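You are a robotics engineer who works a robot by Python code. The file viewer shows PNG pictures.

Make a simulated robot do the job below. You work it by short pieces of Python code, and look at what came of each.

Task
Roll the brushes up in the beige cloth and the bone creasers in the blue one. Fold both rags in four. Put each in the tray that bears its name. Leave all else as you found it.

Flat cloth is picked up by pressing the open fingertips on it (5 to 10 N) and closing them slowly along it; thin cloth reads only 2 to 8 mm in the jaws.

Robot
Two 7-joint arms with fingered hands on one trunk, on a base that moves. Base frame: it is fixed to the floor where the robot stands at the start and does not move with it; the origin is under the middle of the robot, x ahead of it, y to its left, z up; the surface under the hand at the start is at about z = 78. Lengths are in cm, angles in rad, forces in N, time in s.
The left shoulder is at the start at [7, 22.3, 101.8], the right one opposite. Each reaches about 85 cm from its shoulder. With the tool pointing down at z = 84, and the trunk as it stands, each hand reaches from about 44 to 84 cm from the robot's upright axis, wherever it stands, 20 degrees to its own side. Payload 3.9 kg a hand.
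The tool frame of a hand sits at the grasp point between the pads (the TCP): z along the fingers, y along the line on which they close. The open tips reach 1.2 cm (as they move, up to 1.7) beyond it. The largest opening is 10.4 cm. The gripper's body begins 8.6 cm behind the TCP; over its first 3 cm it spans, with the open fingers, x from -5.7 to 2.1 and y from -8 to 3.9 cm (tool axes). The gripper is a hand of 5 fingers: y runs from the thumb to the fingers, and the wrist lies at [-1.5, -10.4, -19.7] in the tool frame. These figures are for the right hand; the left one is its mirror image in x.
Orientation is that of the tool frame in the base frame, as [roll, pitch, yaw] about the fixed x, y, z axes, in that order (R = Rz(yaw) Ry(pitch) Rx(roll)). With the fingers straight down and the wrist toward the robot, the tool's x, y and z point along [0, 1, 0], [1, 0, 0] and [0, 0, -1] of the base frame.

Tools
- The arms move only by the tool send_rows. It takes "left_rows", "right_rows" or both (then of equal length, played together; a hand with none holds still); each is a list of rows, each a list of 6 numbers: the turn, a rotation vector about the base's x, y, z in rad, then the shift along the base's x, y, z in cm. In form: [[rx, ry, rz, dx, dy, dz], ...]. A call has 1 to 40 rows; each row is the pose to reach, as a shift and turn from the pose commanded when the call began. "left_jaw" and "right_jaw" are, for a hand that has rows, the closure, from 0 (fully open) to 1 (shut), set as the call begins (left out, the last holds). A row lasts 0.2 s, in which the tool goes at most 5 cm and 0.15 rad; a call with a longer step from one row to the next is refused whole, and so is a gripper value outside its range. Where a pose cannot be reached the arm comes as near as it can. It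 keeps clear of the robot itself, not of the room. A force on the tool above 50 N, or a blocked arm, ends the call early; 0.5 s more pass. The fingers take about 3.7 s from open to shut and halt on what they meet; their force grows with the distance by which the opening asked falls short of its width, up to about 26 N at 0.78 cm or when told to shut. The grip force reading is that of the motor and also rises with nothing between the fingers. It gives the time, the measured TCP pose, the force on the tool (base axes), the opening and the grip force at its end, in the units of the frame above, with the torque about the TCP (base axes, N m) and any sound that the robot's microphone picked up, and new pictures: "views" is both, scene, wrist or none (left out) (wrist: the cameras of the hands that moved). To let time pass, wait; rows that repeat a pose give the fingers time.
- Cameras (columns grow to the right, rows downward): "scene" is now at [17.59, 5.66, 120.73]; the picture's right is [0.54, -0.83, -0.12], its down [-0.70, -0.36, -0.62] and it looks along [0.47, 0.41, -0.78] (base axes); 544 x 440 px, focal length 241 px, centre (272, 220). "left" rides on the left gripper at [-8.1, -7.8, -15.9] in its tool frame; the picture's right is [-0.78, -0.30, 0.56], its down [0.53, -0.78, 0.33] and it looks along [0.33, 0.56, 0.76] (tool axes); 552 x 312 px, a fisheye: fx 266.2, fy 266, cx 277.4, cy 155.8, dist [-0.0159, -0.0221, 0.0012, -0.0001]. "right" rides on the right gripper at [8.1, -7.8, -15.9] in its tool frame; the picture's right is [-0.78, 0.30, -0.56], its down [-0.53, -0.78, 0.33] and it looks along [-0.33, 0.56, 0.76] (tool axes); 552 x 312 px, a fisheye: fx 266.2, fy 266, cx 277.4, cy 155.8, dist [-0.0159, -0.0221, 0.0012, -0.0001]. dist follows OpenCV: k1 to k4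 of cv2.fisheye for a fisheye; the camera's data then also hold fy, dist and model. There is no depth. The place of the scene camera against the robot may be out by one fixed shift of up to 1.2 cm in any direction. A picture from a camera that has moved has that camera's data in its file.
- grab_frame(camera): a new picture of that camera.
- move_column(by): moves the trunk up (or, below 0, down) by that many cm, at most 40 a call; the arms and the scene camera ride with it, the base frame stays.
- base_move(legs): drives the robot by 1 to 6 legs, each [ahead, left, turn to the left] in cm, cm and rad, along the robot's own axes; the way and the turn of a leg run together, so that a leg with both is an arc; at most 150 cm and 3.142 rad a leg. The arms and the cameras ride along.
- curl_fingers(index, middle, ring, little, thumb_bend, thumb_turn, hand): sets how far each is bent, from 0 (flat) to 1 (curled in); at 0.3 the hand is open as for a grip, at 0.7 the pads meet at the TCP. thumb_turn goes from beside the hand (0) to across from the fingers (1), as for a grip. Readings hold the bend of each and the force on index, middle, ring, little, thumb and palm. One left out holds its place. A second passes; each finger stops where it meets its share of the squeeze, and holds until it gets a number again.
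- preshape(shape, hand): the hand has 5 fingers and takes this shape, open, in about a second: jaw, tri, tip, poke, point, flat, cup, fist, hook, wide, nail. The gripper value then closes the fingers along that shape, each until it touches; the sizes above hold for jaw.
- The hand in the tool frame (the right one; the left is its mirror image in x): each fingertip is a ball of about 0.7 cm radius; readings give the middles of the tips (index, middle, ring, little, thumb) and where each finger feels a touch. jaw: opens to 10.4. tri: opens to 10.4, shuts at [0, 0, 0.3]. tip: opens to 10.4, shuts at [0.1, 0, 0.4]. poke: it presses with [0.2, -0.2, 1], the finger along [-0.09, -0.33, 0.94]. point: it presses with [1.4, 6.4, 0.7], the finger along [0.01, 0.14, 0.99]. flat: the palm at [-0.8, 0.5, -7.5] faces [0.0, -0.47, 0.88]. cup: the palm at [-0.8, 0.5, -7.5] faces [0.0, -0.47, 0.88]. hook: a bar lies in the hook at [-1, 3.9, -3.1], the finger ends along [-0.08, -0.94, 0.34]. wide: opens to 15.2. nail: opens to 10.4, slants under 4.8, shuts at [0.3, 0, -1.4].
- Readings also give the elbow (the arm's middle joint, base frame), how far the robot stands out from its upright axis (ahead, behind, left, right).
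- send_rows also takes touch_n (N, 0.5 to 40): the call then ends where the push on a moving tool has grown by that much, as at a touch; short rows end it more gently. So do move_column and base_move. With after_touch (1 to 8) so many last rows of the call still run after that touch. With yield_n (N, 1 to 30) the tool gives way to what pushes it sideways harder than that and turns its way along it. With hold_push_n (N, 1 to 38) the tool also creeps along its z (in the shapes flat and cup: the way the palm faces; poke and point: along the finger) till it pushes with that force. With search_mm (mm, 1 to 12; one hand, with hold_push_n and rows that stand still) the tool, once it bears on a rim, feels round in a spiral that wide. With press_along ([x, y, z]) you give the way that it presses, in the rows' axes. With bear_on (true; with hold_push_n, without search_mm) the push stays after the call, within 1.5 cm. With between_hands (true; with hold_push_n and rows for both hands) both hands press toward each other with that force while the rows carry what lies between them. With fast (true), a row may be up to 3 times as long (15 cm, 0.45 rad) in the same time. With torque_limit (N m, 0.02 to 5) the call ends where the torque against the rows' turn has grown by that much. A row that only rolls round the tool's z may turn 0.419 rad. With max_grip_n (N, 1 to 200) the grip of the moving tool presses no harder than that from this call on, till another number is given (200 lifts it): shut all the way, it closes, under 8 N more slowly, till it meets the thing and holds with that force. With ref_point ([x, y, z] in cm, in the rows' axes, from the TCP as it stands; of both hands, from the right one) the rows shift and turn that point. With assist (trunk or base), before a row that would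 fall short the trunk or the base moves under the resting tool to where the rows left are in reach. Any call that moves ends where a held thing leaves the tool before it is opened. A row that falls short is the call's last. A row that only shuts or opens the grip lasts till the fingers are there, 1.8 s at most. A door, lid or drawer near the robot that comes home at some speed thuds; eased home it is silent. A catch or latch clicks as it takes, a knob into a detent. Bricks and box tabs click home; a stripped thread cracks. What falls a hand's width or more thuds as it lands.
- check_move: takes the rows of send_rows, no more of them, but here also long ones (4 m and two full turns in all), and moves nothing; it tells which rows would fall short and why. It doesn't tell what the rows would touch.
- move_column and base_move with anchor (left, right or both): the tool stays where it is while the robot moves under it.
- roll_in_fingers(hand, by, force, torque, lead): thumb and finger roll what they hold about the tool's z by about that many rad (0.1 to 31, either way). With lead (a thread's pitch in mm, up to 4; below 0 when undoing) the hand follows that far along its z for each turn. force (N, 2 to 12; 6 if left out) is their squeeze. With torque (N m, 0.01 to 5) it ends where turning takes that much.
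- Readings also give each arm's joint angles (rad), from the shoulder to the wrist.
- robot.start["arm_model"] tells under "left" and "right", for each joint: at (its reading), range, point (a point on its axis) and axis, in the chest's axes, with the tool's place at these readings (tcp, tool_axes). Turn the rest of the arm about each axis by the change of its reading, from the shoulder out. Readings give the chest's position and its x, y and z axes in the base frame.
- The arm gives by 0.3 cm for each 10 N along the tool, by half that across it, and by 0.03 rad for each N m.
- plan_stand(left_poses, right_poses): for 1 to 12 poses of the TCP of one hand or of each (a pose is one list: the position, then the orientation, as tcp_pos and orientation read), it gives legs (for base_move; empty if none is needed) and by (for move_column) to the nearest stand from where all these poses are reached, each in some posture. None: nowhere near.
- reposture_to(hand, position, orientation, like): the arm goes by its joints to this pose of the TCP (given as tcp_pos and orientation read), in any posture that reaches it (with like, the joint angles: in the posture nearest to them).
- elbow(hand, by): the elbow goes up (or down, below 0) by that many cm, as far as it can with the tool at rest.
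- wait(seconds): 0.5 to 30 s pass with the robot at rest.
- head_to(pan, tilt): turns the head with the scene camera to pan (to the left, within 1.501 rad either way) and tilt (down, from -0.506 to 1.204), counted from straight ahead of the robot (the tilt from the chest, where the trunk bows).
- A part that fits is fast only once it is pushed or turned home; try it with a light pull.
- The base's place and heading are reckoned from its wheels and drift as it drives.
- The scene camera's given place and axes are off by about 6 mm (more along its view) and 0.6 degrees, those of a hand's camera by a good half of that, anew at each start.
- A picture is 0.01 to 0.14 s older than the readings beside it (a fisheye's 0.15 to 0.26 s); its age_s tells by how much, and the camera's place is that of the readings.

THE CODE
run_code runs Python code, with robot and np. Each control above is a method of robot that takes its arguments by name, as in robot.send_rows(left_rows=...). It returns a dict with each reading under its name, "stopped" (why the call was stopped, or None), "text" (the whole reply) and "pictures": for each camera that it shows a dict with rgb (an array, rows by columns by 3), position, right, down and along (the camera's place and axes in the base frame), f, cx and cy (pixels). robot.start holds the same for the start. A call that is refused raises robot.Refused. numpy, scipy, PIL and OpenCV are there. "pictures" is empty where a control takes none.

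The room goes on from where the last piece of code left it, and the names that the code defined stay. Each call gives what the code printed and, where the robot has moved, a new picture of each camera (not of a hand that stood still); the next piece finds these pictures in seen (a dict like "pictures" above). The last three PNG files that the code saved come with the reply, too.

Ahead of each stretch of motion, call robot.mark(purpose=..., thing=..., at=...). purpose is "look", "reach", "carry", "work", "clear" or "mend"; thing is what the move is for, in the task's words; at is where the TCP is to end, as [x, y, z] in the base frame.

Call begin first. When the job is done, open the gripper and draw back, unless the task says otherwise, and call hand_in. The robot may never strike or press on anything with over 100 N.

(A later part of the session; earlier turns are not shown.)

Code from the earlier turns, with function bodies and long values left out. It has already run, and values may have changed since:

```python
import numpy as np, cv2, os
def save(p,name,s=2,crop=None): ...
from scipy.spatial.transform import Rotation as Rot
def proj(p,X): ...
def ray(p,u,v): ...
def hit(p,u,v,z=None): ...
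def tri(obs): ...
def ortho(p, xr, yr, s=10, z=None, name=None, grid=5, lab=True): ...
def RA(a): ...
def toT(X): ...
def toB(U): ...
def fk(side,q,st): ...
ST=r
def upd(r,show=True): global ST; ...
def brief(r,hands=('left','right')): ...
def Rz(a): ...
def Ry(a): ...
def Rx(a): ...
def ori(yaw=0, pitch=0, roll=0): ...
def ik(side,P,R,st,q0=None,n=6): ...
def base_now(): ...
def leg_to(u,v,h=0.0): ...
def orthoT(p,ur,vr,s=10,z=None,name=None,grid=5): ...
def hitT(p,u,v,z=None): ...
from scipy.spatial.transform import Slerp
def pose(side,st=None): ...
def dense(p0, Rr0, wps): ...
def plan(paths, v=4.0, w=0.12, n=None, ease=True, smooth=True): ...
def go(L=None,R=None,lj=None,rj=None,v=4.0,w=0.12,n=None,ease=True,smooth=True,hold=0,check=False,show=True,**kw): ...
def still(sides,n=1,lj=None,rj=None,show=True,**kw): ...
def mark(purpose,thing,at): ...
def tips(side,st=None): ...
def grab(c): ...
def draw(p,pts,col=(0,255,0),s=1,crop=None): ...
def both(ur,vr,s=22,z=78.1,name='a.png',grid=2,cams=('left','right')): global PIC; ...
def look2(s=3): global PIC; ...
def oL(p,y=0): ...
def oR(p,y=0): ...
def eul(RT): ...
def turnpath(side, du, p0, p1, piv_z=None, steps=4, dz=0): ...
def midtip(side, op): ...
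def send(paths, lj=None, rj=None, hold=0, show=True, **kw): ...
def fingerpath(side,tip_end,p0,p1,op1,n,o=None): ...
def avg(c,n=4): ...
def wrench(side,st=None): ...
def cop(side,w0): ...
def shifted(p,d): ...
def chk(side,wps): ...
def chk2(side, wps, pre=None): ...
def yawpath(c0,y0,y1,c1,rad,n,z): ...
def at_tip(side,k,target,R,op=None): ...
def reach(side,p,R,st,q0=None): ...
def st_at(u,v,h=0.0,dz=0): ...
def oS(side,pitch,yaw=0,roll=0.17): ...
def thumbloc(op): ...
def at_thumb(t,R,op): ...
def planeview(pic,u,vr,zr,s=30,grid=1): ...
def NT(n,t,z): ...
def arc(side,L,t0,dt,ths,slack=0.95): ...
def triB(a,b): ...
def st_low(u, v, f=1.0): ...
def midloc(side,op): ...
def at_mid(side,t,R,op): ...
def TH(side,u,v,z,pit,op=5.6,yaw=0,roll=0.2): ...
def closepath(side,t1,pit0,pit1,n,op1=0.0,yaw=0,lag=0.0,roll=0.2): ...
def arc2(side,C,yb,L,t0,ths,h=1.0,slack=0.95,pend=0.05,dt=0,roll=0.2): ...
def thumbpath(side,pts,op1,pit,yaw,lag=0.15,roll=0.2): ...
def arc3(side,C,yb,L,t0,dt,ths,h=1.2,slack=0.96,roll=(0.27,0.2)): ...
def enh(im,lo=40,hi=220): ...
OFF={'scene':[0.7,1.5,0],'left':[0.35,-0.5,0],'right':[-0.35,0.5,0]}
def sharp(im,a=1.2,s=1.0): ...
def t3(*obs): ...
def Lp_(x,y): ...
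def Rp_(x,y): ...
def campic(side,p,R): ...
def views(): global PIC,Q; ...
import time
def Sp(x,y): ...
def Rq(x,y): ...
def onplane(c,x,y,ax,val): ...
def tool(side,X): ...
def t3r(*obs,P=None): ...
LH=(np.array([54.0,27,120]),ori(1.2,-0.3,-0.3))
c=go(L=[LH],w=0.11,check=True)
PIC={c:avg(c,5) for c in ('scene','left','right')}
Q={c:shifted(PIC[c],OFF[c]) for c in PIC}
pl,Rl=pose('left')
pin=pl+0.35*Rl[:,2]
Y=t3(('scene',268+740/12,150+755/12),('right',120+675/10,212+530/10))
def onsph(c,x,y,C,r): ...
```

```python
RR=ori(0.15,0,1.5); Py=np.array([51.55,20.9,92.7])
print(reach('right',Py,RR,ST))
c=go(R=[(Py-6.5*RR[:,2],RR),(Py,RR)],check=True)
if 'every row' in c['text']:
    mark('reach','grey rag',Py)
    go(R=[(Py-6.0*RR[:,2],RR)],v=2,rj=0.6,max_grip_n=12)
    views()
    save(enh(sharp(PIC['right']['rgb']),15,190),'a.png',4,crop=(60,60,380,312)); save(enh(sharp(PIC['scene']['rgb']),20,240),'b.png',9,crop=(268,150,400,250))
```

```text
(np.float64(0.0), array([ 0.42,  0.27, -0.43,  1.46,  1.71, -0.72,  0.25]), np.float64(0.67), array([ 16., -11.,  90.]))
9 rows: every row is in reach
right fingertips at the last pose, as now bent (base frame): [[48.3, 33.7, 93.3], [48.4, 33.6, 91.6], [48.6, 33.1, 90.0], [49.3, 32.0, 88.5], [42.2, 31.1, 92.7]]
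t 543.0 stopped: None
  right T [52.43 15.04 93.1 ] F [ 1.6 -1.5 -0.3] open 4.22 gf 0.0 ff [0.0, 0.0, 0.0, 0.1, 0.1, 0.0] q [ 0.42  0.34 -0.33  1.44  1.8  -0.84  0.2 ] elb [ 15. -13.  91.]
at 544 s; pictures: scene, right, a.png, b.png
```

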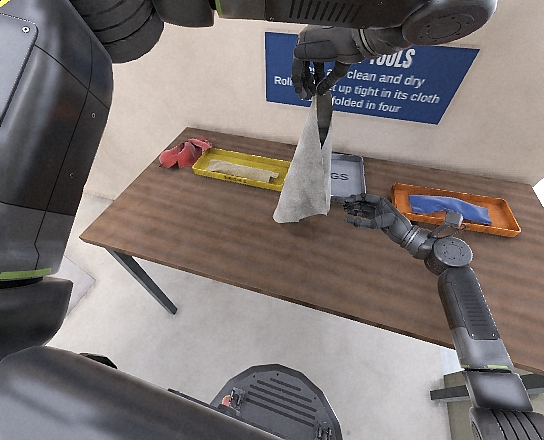

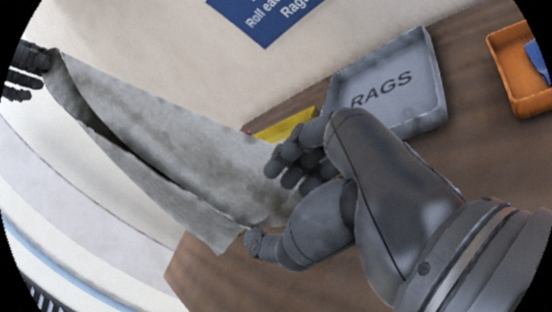

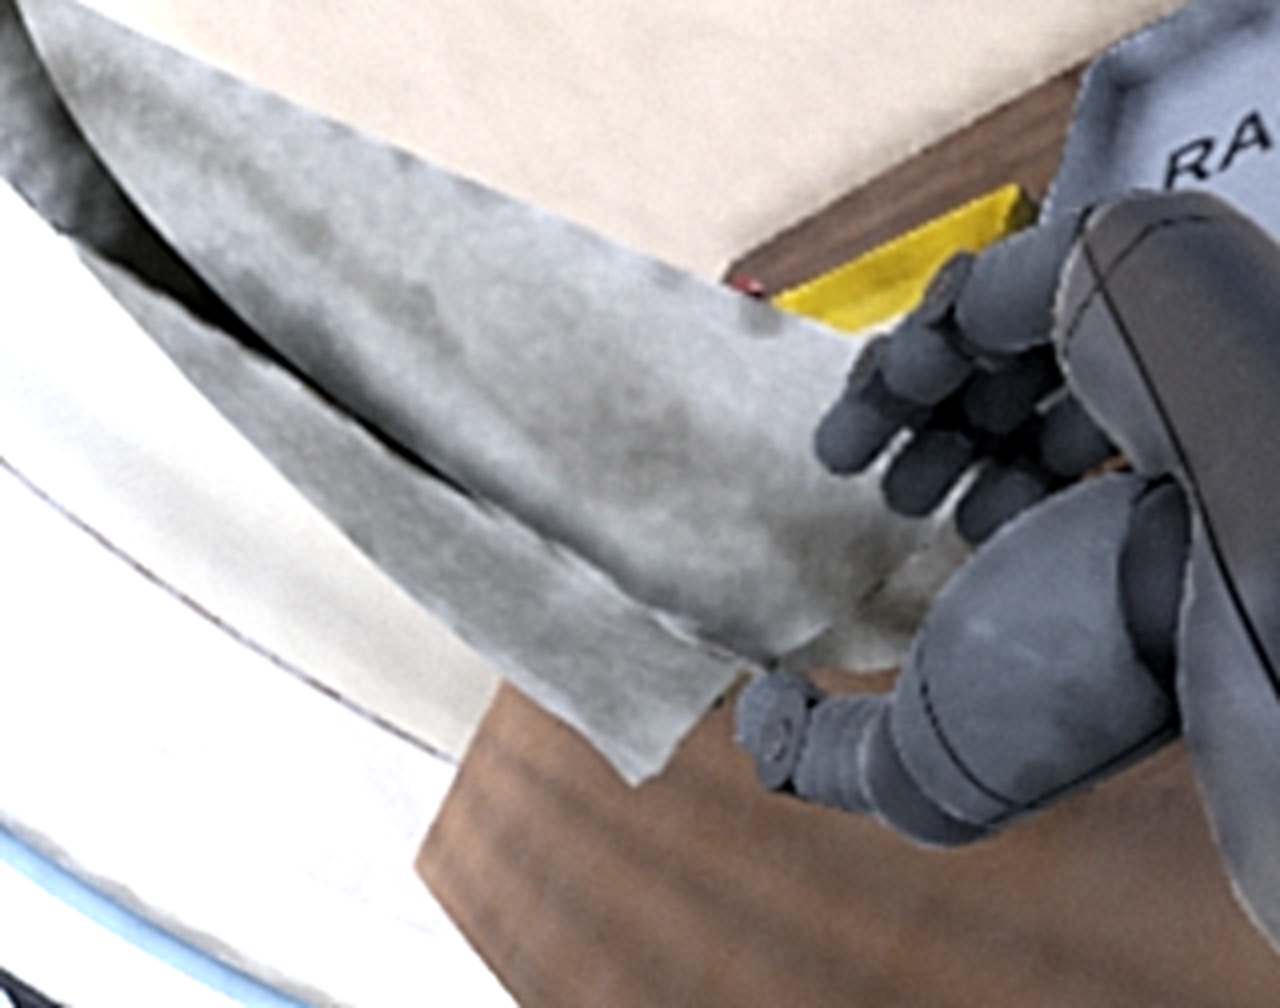

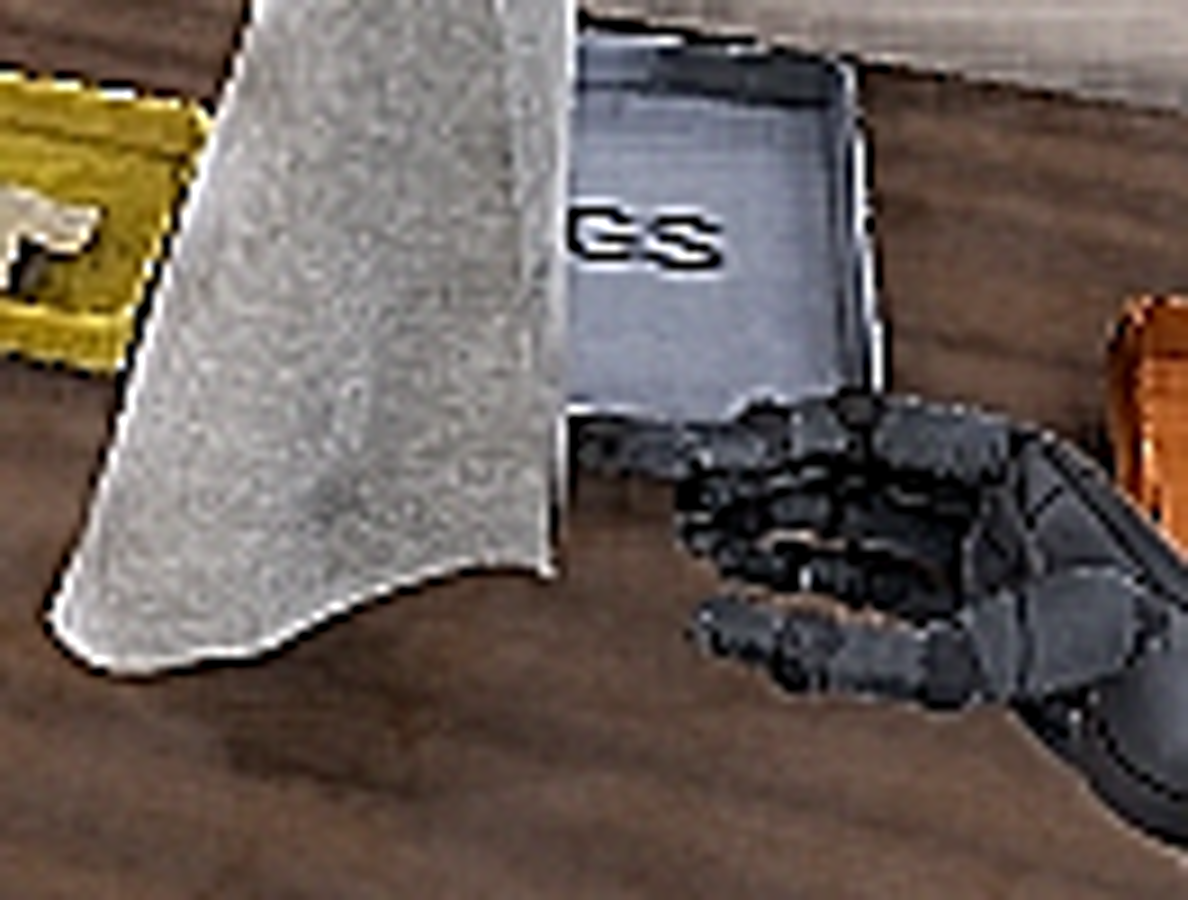

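```python
Y=t3(('scene',268+550/9,150+575/9),('right',60+748/4,60+662/4)); print(Y,tool('right',Y[0]))
Yr=t3r(('scene',268+550/9,150+575/9),('right',60+748/4,60+662/4),P={'scene':Q['scene'],'right':PIC['right']}); print(Yr,tool('right',Yr[0]))
print('thumb in scene',(proj(Q['scene'],toB(tips('right')[[0,4]]))-[268,150])*9,'in right',(proj(PIC['right'],toB(tips('right')[[0,4]]))-[60,60])*4)
print('far vertex',t3(('scene',268+55/9,150+625/9),('right',60+637/4,60+783/4)))
```

```text
(array([51.1, 19.2, 92.1]), array([0.15, 0.15])) [-0.7  -0.69  4.37]
(array([50.69, 19.24, 92.41]), array([0.07, 0.07])) [-0.38 -1.09  4.45]
thumb in scene [[700.06222868 453.88963354]
 [709.65850894 619.56224848]] in right [[872.94302122 440.15862987]
 [804.43079167 716.00366217]]
far vertex (array([48.3, 32.8, 87.7]), array([0.37, 0.37]))
at 544 s; pictures: none, as the robot has not moved
```

```python
go(R=[(np.array([51.1,21.2,93.5]),RR)],v=1.0)
views()
save(enh(sharp(PIC['right']['rgb']),15,190),'a.png',6,crop=(160,110,360,290)); save(enh(sharp(PIC['scene']['rgb']),20,240),'b.png',9,crop=(268,150,400,250))
```

```text
t 546.1 stopped: None
  right T [51.11 21.21 93.49] F [ 1.3 -1.8 -0.2] open 4.22 gf 0.0 ff [0.0, 0.0, 0.0, 0.1, 0.0, 0.1] q [ 0.41  0.27 -0.42  1.51  1.67 -0.73  0.3 ] elb [ 15. -10.  90.]
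at 547 s; pictures: scene, right, a.png, b.png
```

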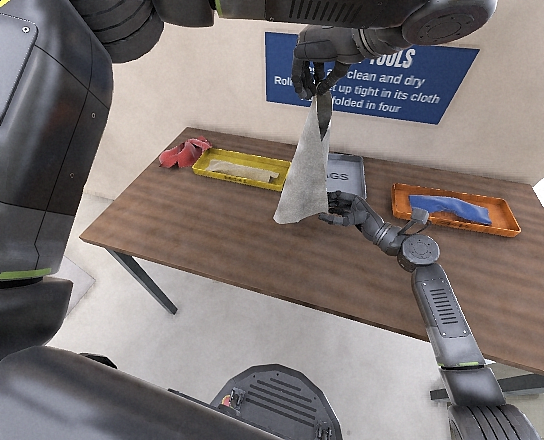

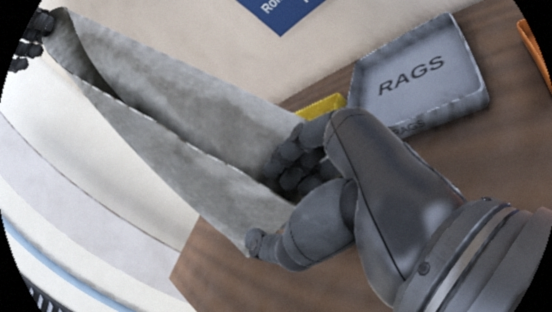

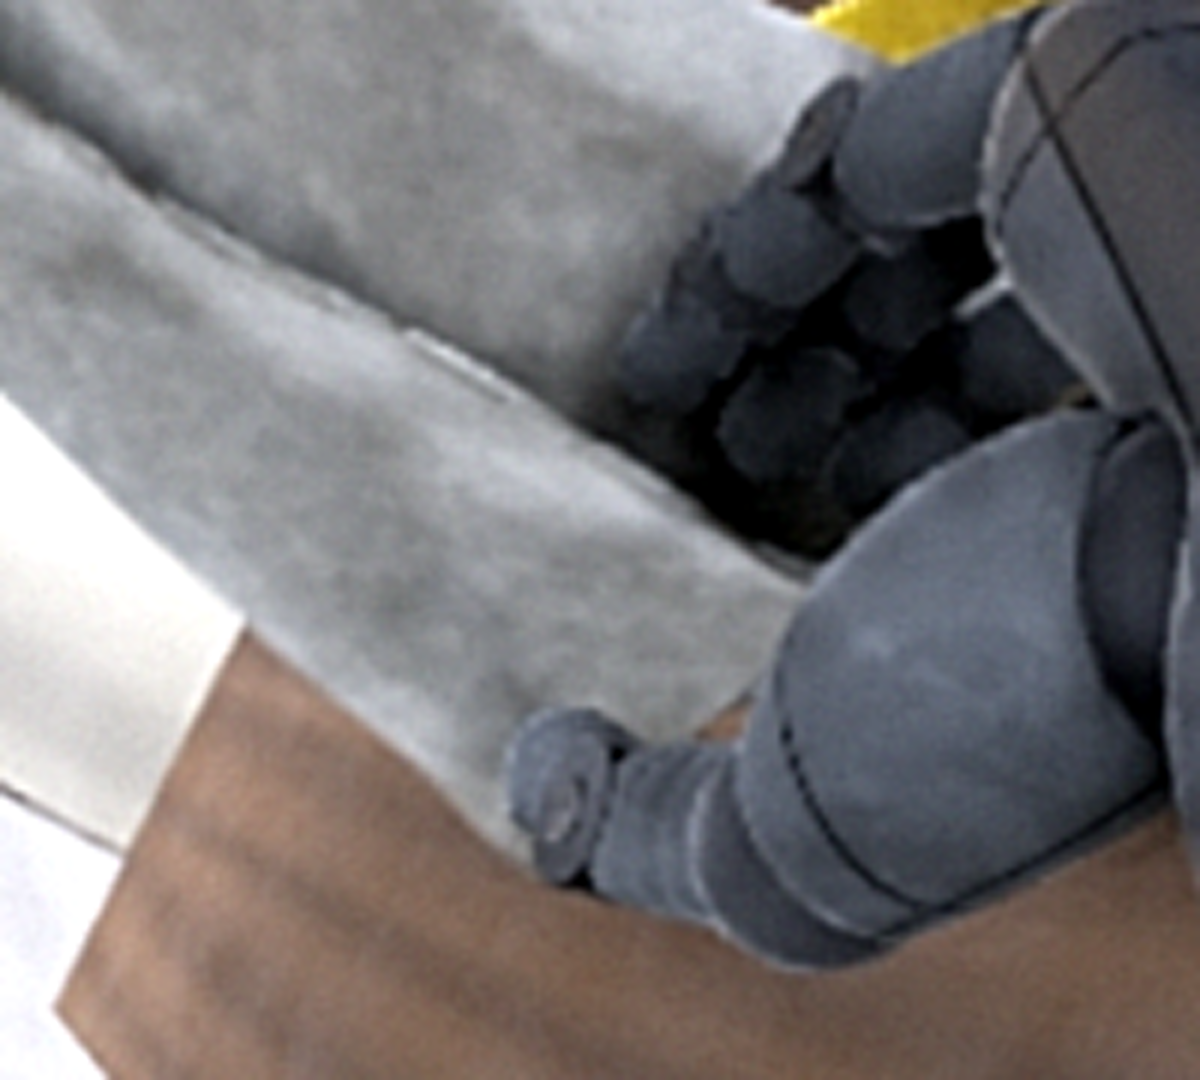

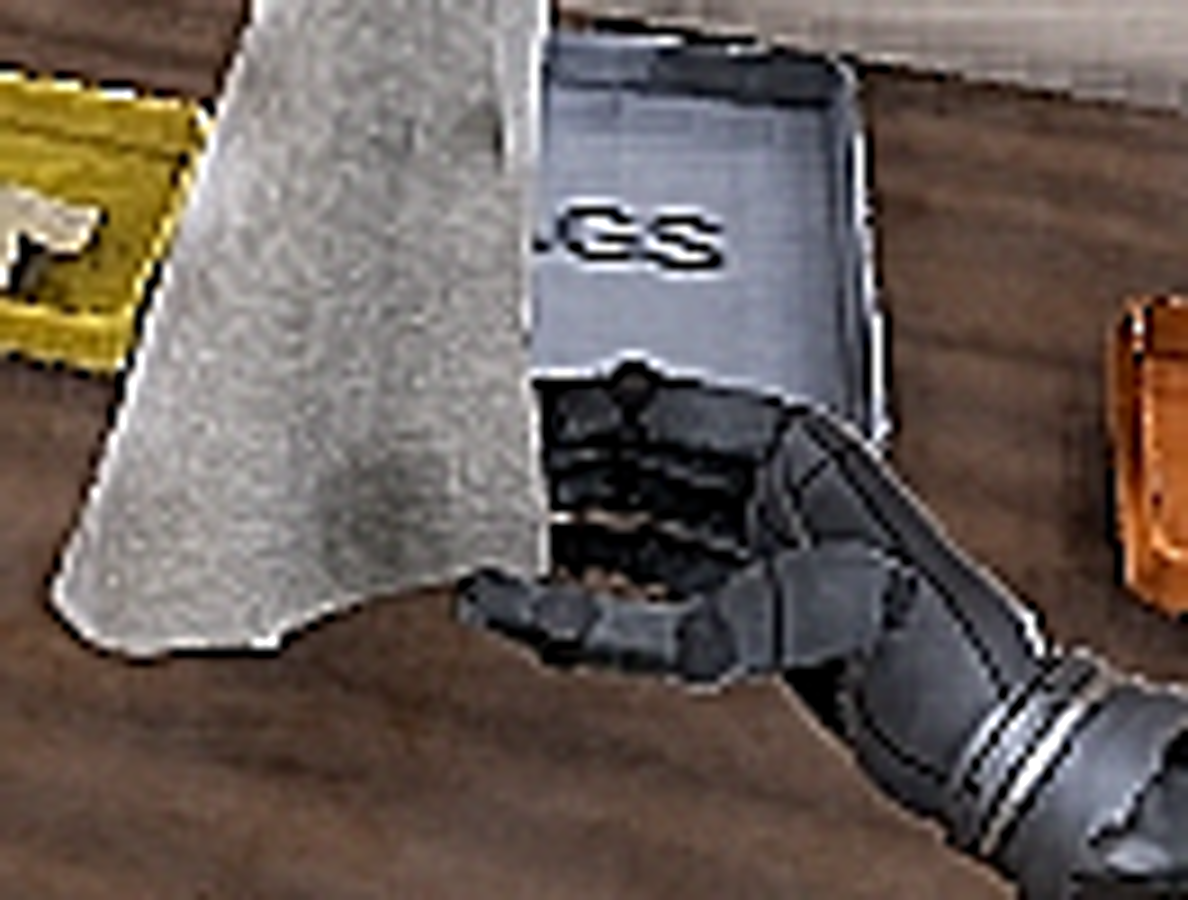

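```python
still(['right'],9,rj=1,max_grip_n=12)
views()
save(enh(sharp(PIC['right']['rgb']),15,190),'a.png',6,crop=(160,110,360,290)); save(enh(sharp(PIC['scene']['rgb']),20,240),'b.png',9,crop=(268,150,400,250))
```

```text
t 551.1 stopped: None
  right T [51.08 21.22 93.48] F [ 1.3 -1.5  0. ] open 0.0 gf 12.4 ff [0.1, 0.0, 0.0, 0.0, 0.1, 0.0] q [ 0.41  0.27 -0.42  1.51  1.67 -0.73  0.3 ] elb [ 15. -10.  90.]
at 551 s; pictures: scene, right, a.png, b.png
```

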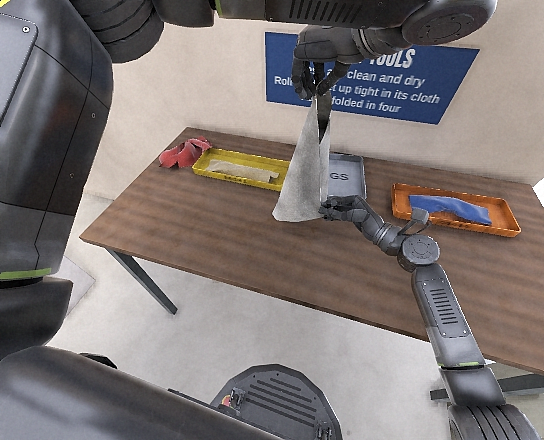

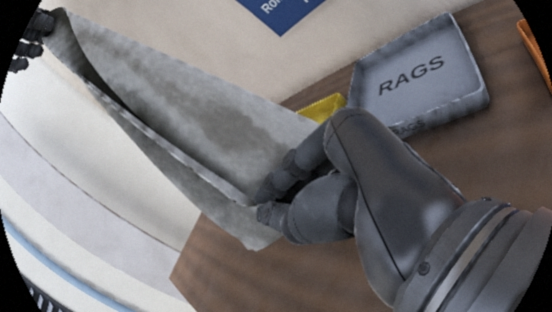

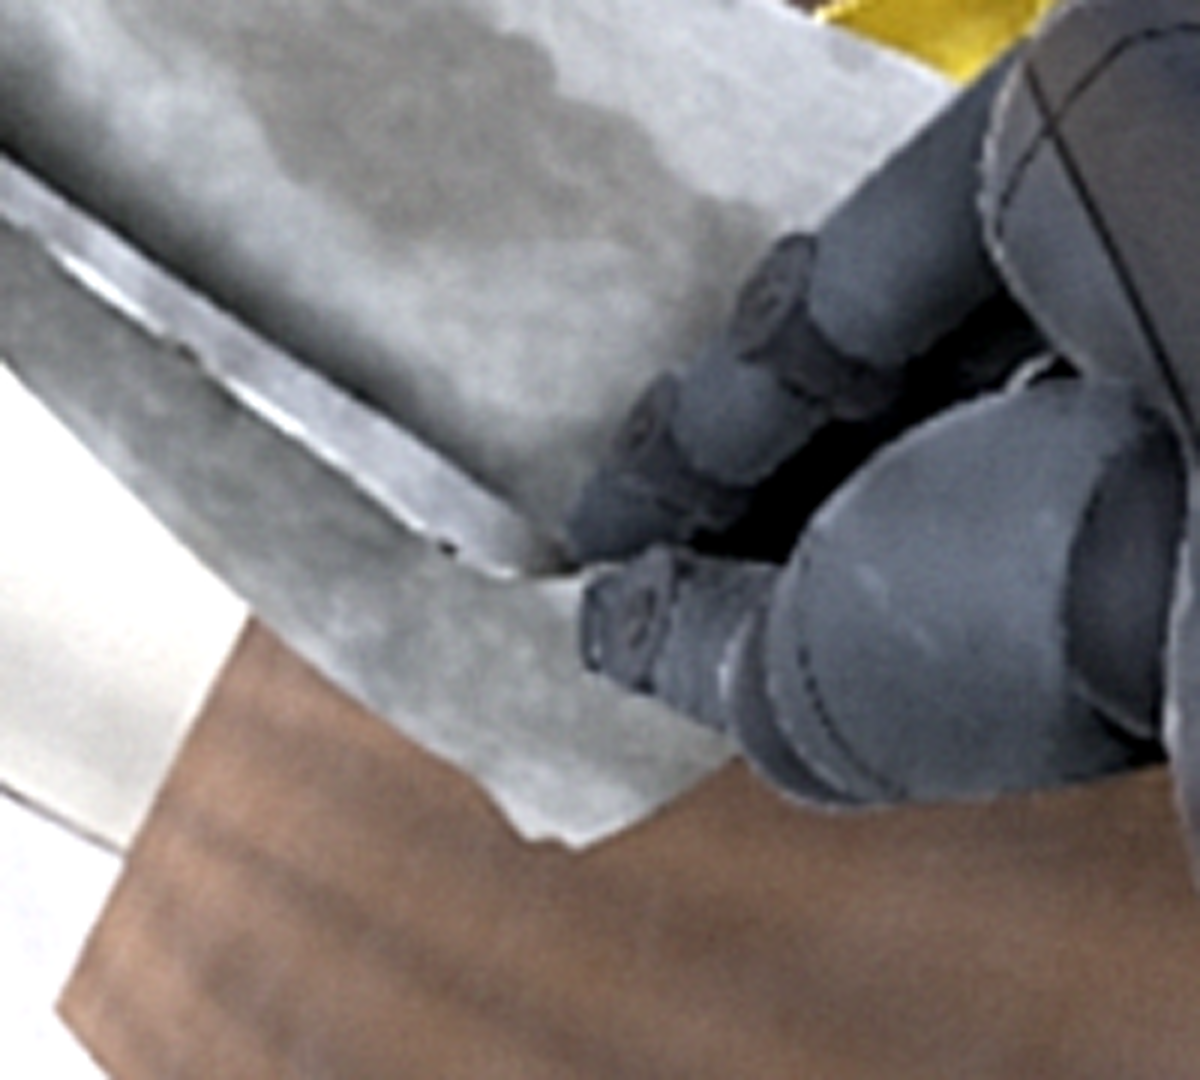

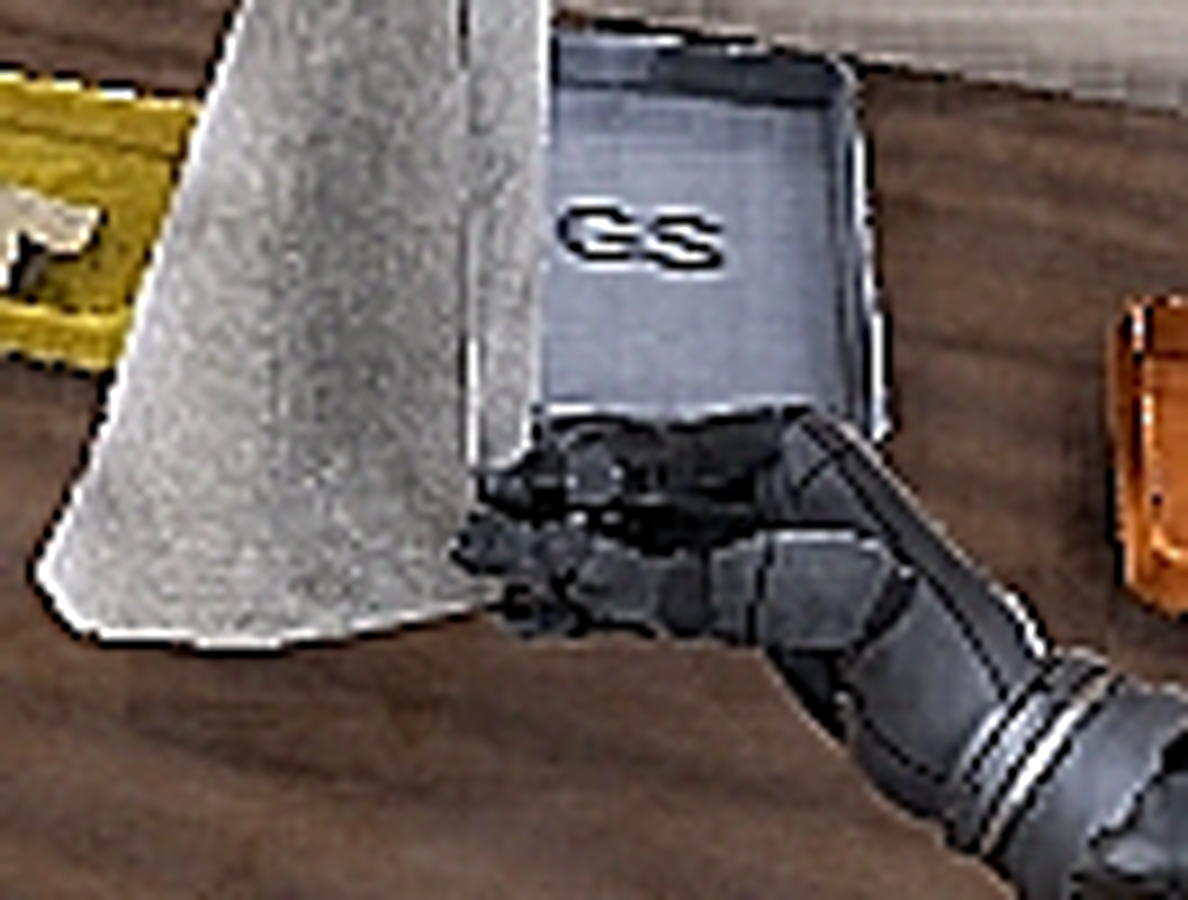

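```python
print(np.linalg.norm(pose('left')[0]-pose('right')[0]))
for bu,bv in ((0.6,20),(-6,20),(-10,20)):
    st=st_at(bu,bv); print('base',bu,bv)
    for v,z in ((30,109),(18,97),(8,89),(18,92),(28,81)):
        e1=reach('left',(59.5,v,z),ori(0.4,-0.1,-0.25),st); 
        e2=reach('right',(31.5,v,z),ori(-0.3,-0.2,0.4),st); e3=reach('right',(31.5,v,z),ori(0,-0.1,0.9),st)
        print(' ',v,z,'L',e1[0],e1[2],e1[3],'R',e2[0],e2[2],e2[3],'R2',e3[0],e3[2],e3[3])
```

```text
27.319284397655807
base 0.6 20
  30 109 L 0.0 0.61 [ 31.  57. 124.] R 0.01 0.28 [ 29.   1. 137.] R2 0.01 0.03 [ 31. -12. 107.]
  18 97 L 0.0 0.58 [ 35.  47. 115.] R 1.31 0.0 [ 4.  4. 87.] R2 1.49 0.0 [ 13. -26.  99.]
  8 89 L 0.0 0.3 [ 33.  36. 108.] R 2.65 0.0 [ -3. -13.  88.] R2 0.01 0.13 [  0. -31. 103.]
  18 92 L 0.0 0.59 [ 34.  47. 110.] R 0.01 0.02 [-0. -1. 86.] R2 0.01 0.05 [  4. -22.  92.]
  28 81 L 0.01 0.78 [ 27.  53. 100.] R 0.0 0.42 [ 2. -1. 86.] R2 0.0 0.45 [  3. -13.  88.]
base -6 20
  30 109 L 0.0 0.68 [ 26.  54. 122.] R 0.0 0.41 [ 25.  -2. 133.] R2 0.0 0.21 [ 24. -13. 105.]
  18 97 L 0.0 0.52 [ 28.  44. 114.] R 0.01 0.11 [ 5. -0. 87.] R2 0.0 0.14 [  6. -22.  94.]
  8 89 L 0.01 0.14 [ 26.  32. 110.] R 0.01 0.07 [ -2. -15.  88.] R2 0.0 0.3 [ -1. -30. 100.]
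  18 92 L 0.0 0.5 [ 27.  43. 110.] R 0.01 0.17 [ 2. -4. 86.] R2 0.0 0.23 [  2. -21.  92.]
  28 81 L 0.01 0.7 [ 25.  50. 105.] R 0.0 0.44 [ 2. -2. 87.] R2 0.0 0.6 [  2. -13.  88.]
base -10 20
  30 109 L 0.0 0.73 [ 23.  51. 121.] R 0.0 0.43 [ 22.  -4. 131.] R2 0.0 0.33 [ 20. -13. 105.]
  18 97 L 0.0 0.42 [ 24.  40. 114.] R 0.01 0.22 [ 19. -16. 106.] R2 0.0 0.27 [  4. -22.  95.]
  8 89 L 1.23 0.0 [ 20.  27. 112.] R 0.0 0.19 [ -1. -18.  90.] R2 0.0 0.42 [ -2. -29. 100.]
  18 92 L 0.0 0.39 [ 24.  40. 111.] R 0.0 0.27 [ 3. -6. 88.] R2 0.0 0.35 [  1. -20.  93.]
  28 81 L 0.0 0.56 [ 21.  45. 103.] R 0.0 0.46 [ 3. -3. 88.] R2 0.0 0.71 [  1. -12.  89.]
at 551 s; pictures: none, as the robot has not moved
```

```python
def pinch(side): p,R=pose(side); return p+0.35*R[:,2]
def tcp_for(P,R): return np.array(P,float)-0.35*R[:,2]
def slerpR(R0_,R1,f): return Slerp([0,1],Rot.from_matrix([R0_,R1]))(f).as_matrix()
pl0=pinch('left'); pr0=pinch('right'); Rl0=pose('left')[1]; Rr0=pose('right')[1]
d0=pr0-pl0; print(np.linalg.norm(d0))
pl1=np.array([58.5,37,110.]); d1=np.array([-np.cos(0.6),-np.sin(0.6),0]); Rl1=ori(0.8,-0.15,-0.25); Rr1=ori(-0.35,-0.1,0.9)
Lp=[];Rp=[]
a0=d0/np.linalg.norm(d0); om=np.arccos(a0@d1)
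for f in (0.2,0.4,0.6,0.8,1.0):
    dd=(np.sin((1-f)*om)*a0+np.sin(f*om)*d1)/np.sin(om); P=pl0+(pl1-pl0)*f; Rl=slerpR(Rl0,Rl1,f); Rr=slerpR(Rr0,Rr1,f)
    Lp.append((tcp_for(P,Rl),Rl)); Rp.append((tcp_for(P+dd*(25.5+1.0*f*f),Rr),Rr))
print(Rp[-1][0])
c=go(L=Lp,R=Rp,v=2.0,check=True)
if 'every row' in c['text']:
    mark('work','grey rag',Rp[-1][0]); go(L=Lp,R=Rp,v=2.0)
    time.sleep(1.0); views()
    save(PIC['scene'],'a.png',3,crop=(150,40,500,340))
```

```text
26.993292069042315
[ 36.51419255  21.78687966 110.21647658]
15 rows: right hand would fall short: row 11, 12, 13, 14, 15 (row 11: joint 4 at its end (1 is at the shoulder); short by 1.8 cm and 0.052 rad; the last pose is in reach with the trunk moved by -10.0 cm; with assist the robot looks for a place from which the rows are in reach)
left fingertips at the last pose, as now bent (base frame): [[49.3, 49.1, 110.2], [47.7, 49.8, 109.7], [46.3, 50.7, 109.6], [44.7, 51.7, 110.6], [48.0, 48.5, 109.9]]
right fingertips at the last pose, as now bent (base frame): [[31.0, 30.1, 110.4], [31.0, 29.1, 109.2], [30.6, 27.7, 108.1], [30.5, 25.8, 107.6], [30.1, 29.7, 109.8]]
at 551 s; pictures: scene
```

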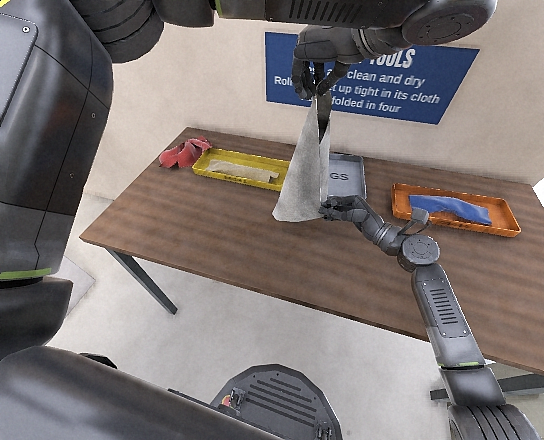

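```python
pl1=np.array([63,41,110.]); Rr1=ori(-0.2,-0.1,0.9)
Lp=[];Rp=[]
for f in (0.2,0.4,0.6,0.8,1.0):
    dd=(np.sin((1-f)*om)*a0+np.sin(f*om)*d1)/np.sin(om); P=pl0+(pl1-pl0)*f; Rl=slerpR(Rl0,Rl1,f); Rr=slerpR(Rr0,Rr1,f)
    Lp.append((tcp_for(P,Rl),Rl)); Rp.append((tcp_for(P+dd*(25.5+1.0*f*f),Rr),Rr))
c=go(L=Lp,R=Rp,v=2.0,check=True)
if 'every row' in c['text']:
    mark('work','grey rag',Rp[-1][0]); go(L=Lp,R=Rp,v=2.0)
    time.sleep(1.0); views()
    save(PIC['scene'],'a.png',3,crop=(100,40,450,340))
```

```text
14 rows: every row is in reach
left fingertips at the last pose, as now bent (base frame): [[52.8, 54.0, 110.2], [51.2, 54.7, 109.7], [49.8, 55.6, 109.6], [48.2, 56.6, 110.6], [51.5, 53.4, 109.9]]
right fingertips at the last pose, as now bent (base frame): [[34.4, 35.0, 110.4], [34.6, 34.0, 109.2], [34.4, 32.6, 108.1], [34.6, 30.8, 107.6], [33.6, 34.5, 109.8]]
t 555.2 stopped: None
  left T [ 62.88  40.98 110.39] F [-0.6 -0.3  0.4] open 0.0 gf 12.1 ff [0.1, 0.1, 0.0, 0.0, 0.0, 0.0] q [ 2.07  0.56 -2.    1.55  1.13 -1.36  1.91] elb [ 29.  58. 131.]
  right T [ 41.06  25.7  110.27] F [ 1.  -1.  -0.3] open 0.0 gf 12.1 ff [0.1, 0.0, 0.0, 0.0, 0.0, 0.1] q [ 0.83  0.19 -0.76  2.34  0.33 -1.66  1.64] elb [26. -8. 97.]
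at 557 s; pictures: scene, right, left, a.png
```

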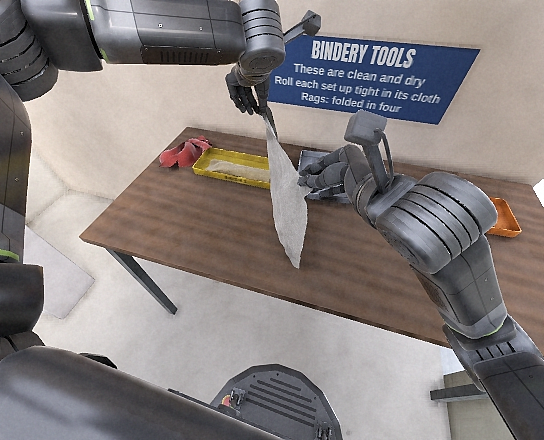

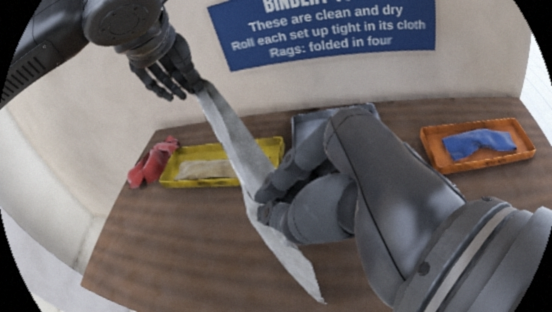

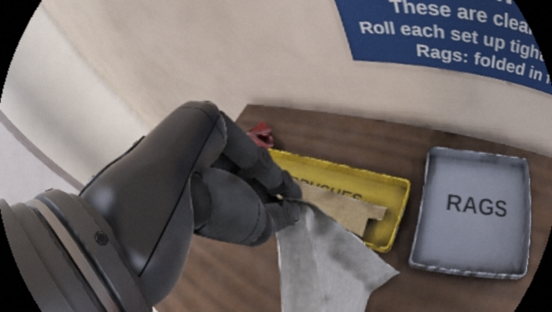

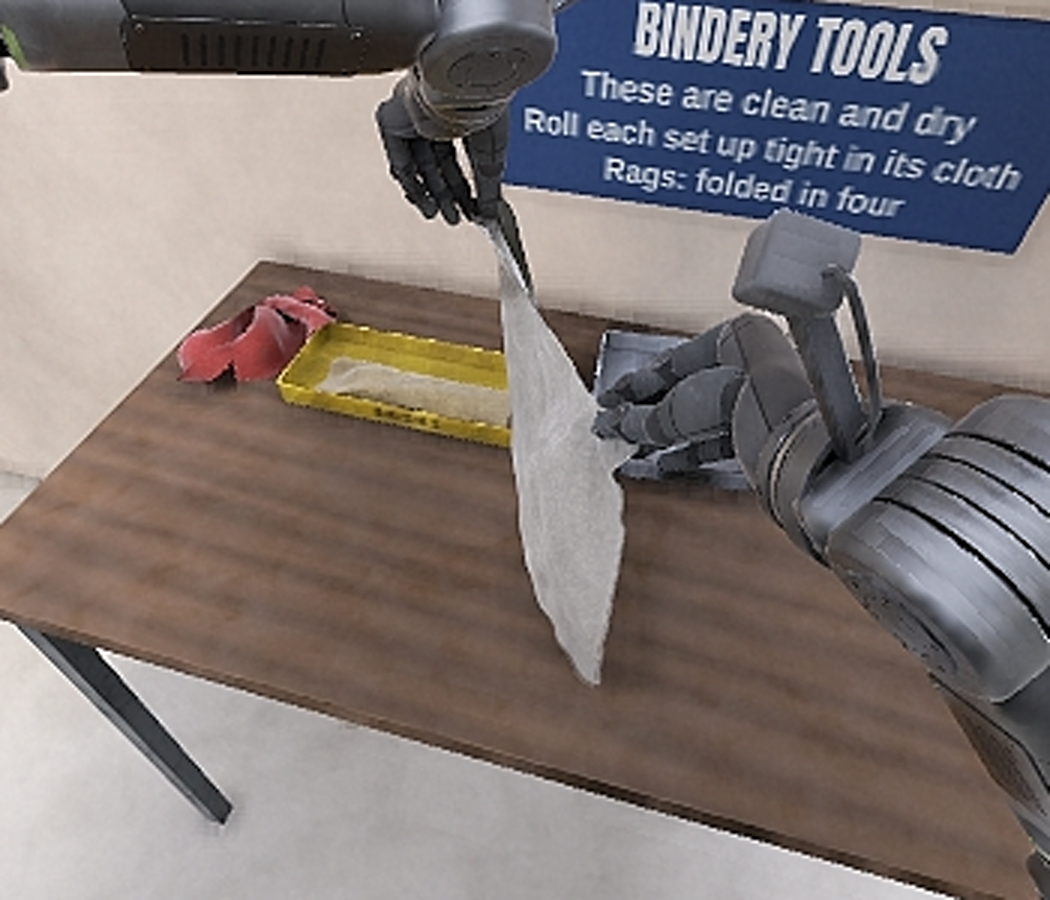

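```python
Z=t3(('scene',298.5,268),('right',322,303)); print('Z',Z,np.linalg.norm(Z[0]-pinch('right')))
print('X',[onsph('left',398,272,pinch('left'),r) for r in (29,30,31)])
save(enh(sharp(PIC['left']['rgb']),15,200),'a.png',6,crop=(250,170,430,312)); save(enh(sharp(PIC['right']['rgb']),15,220),'b.png',4,crop=(150,50,380,312))
print(np.linalg.norm(pinch('left')-pinch('right')))
```

```text
Z (array([41.1, 24.3, 79.2]), array([0.4, 0.4])) 30.898591885814042
X [array([65.8, 33.1, 82.3]), array([66. , 33.2, 81.2]), array([66.1, 33.2, 80.2])]
26.486394977686285
at 557 s; pictures: a.png, b.png
```

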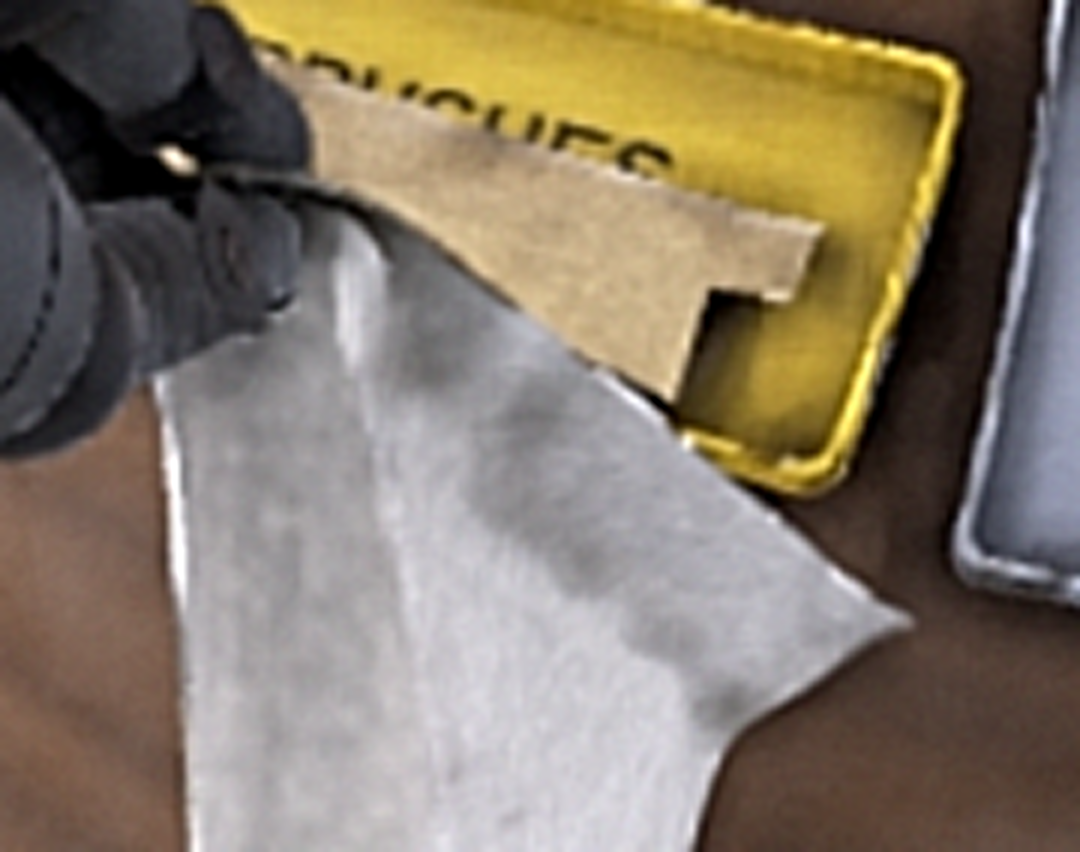

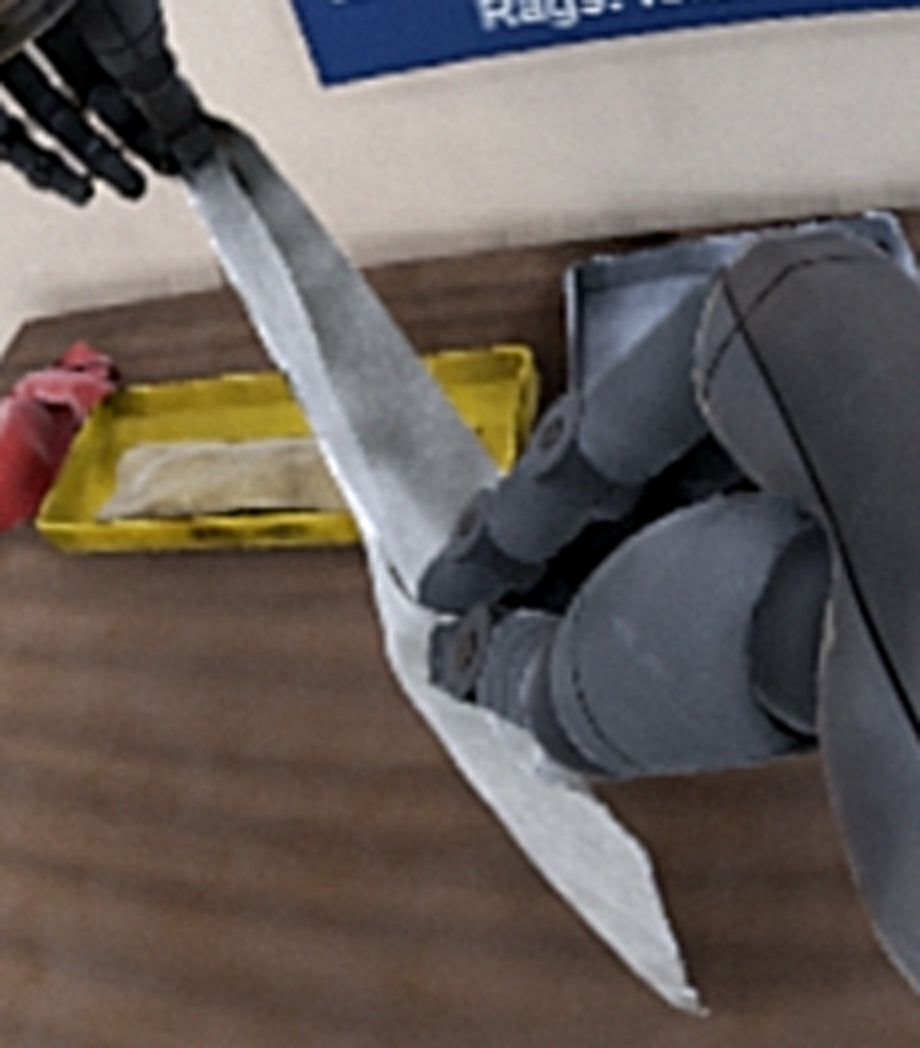

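```python
mark('work','grey rag',(33,16,89.5))
r=robot.base_move(legs=[leg_to(-5,24)]); upd(r,False); print(base_now(),pinch('left').round(1),pinch('right').round(1))
def hold2(v,z,ul=59.8,ur=32.0,Rl=None,Rr=None): return (tcp_for((ul,v,z),Rl),Rl),(tcp_for((ur,v,z),Rr),Rr)
RlA=ori(0.55,-0.1,-0.25); RrA=ori(-0.3,-0.15,0.7); RlB=ori(0.4,0,-0.2); RrB=ori(-0.35,-0.25,0.5)
W=[hold2(49,110.5,60.5,33.0,RlA,RrA),hold2(41,106.5,60.3,32.5,RlA,RrA),hold2(29,98,59.9,32.0,RlB,RrB),hold2(16.5,89.5,59.9,32.0,RlB,RrB)]
c=go(L=[w[0] for w in W],R=[w[1] for w in W],v=2.0,check=True)
```

```text
(array([-5.2256864 , 23.75595508]), -0.0010000000000000009) [ 57.3  45.2 110. ] [ 35.6  30.2 110. ]
35 rows: every row is in reach
left fingertips at the last pose, as now bent (base frame): [[55.3, 29.2, 89.6], [54.0, 30.5, 89.2], [53.0, 31.8, 89.2], [52.1, 33.4, 90.3], [53.8, 29.1, 89.5]]
right fingertips at the last pose, as now bent (base frame): [[27.8, 23.7, 89.8], [27.8, 22.3, 89.0], [27.4, 20.6, 88.5], [27.2, 18.8, 88.8], [26.9, 23.2, 89.3]]
at 559 s; pictures: scene, right, left
```

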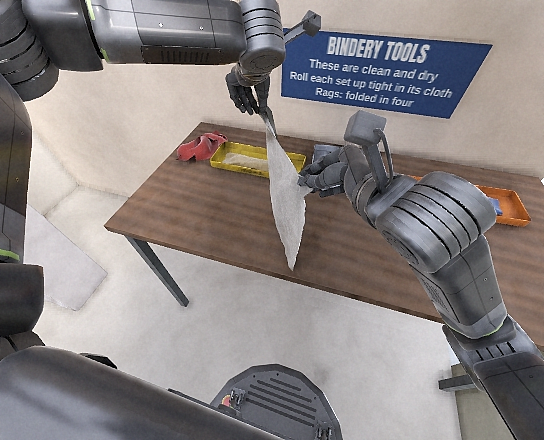

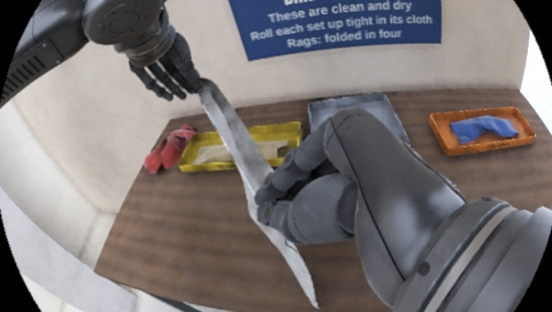

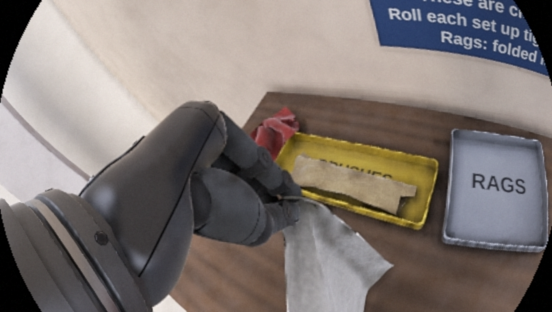

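```python
W0=hold2(50,110.5,61.0,33.4,RlA,RrA)
Wm=((tcp_for((59.5,47.5,110.4),ori(0.68,-0.12,-0.25)),ori(0.68,-0.12,-0.25)),(tcp_for((33.5,39.5,110.4),ori(-0.25,-0.12,0.8)),ori(-0.25,-0.12,0.8)))
go(L=[Wm[0],W0[0]],R=[Wm[1],W0[1]],v=2.0)
time.sleep(1.0); views()
save(PIC['scene'],'a.png',3,crop=(100,40,450,340))
```

```text
t 565.6 stopped: None
  left T [ 60.85  50.08 110.77] F [-4.1  0.4  0.4] open 0.0 gf 12.4 ff [0.0, 0.0, 0.0, 0.0, 0.0, 0.0] q [ 2.03  0.67 -1.96  1.38  1.24 -1.09  1.44] elb [ 22.  65. 129.]
  right T [ 33.53  49.71 110.68] F [ 4.2 -1.2 -0.6] open 0.0 gf 11.9 ff [0.1, 0.0, 0.1, 0.1, 0.1, 0.0] q [ 1.65 -0.26 -1.46  1.74  0.59 -1.69  2.37] elb [ 28.  12. 120.]
at 567 s; pictures: scene, right, left, a.png
```

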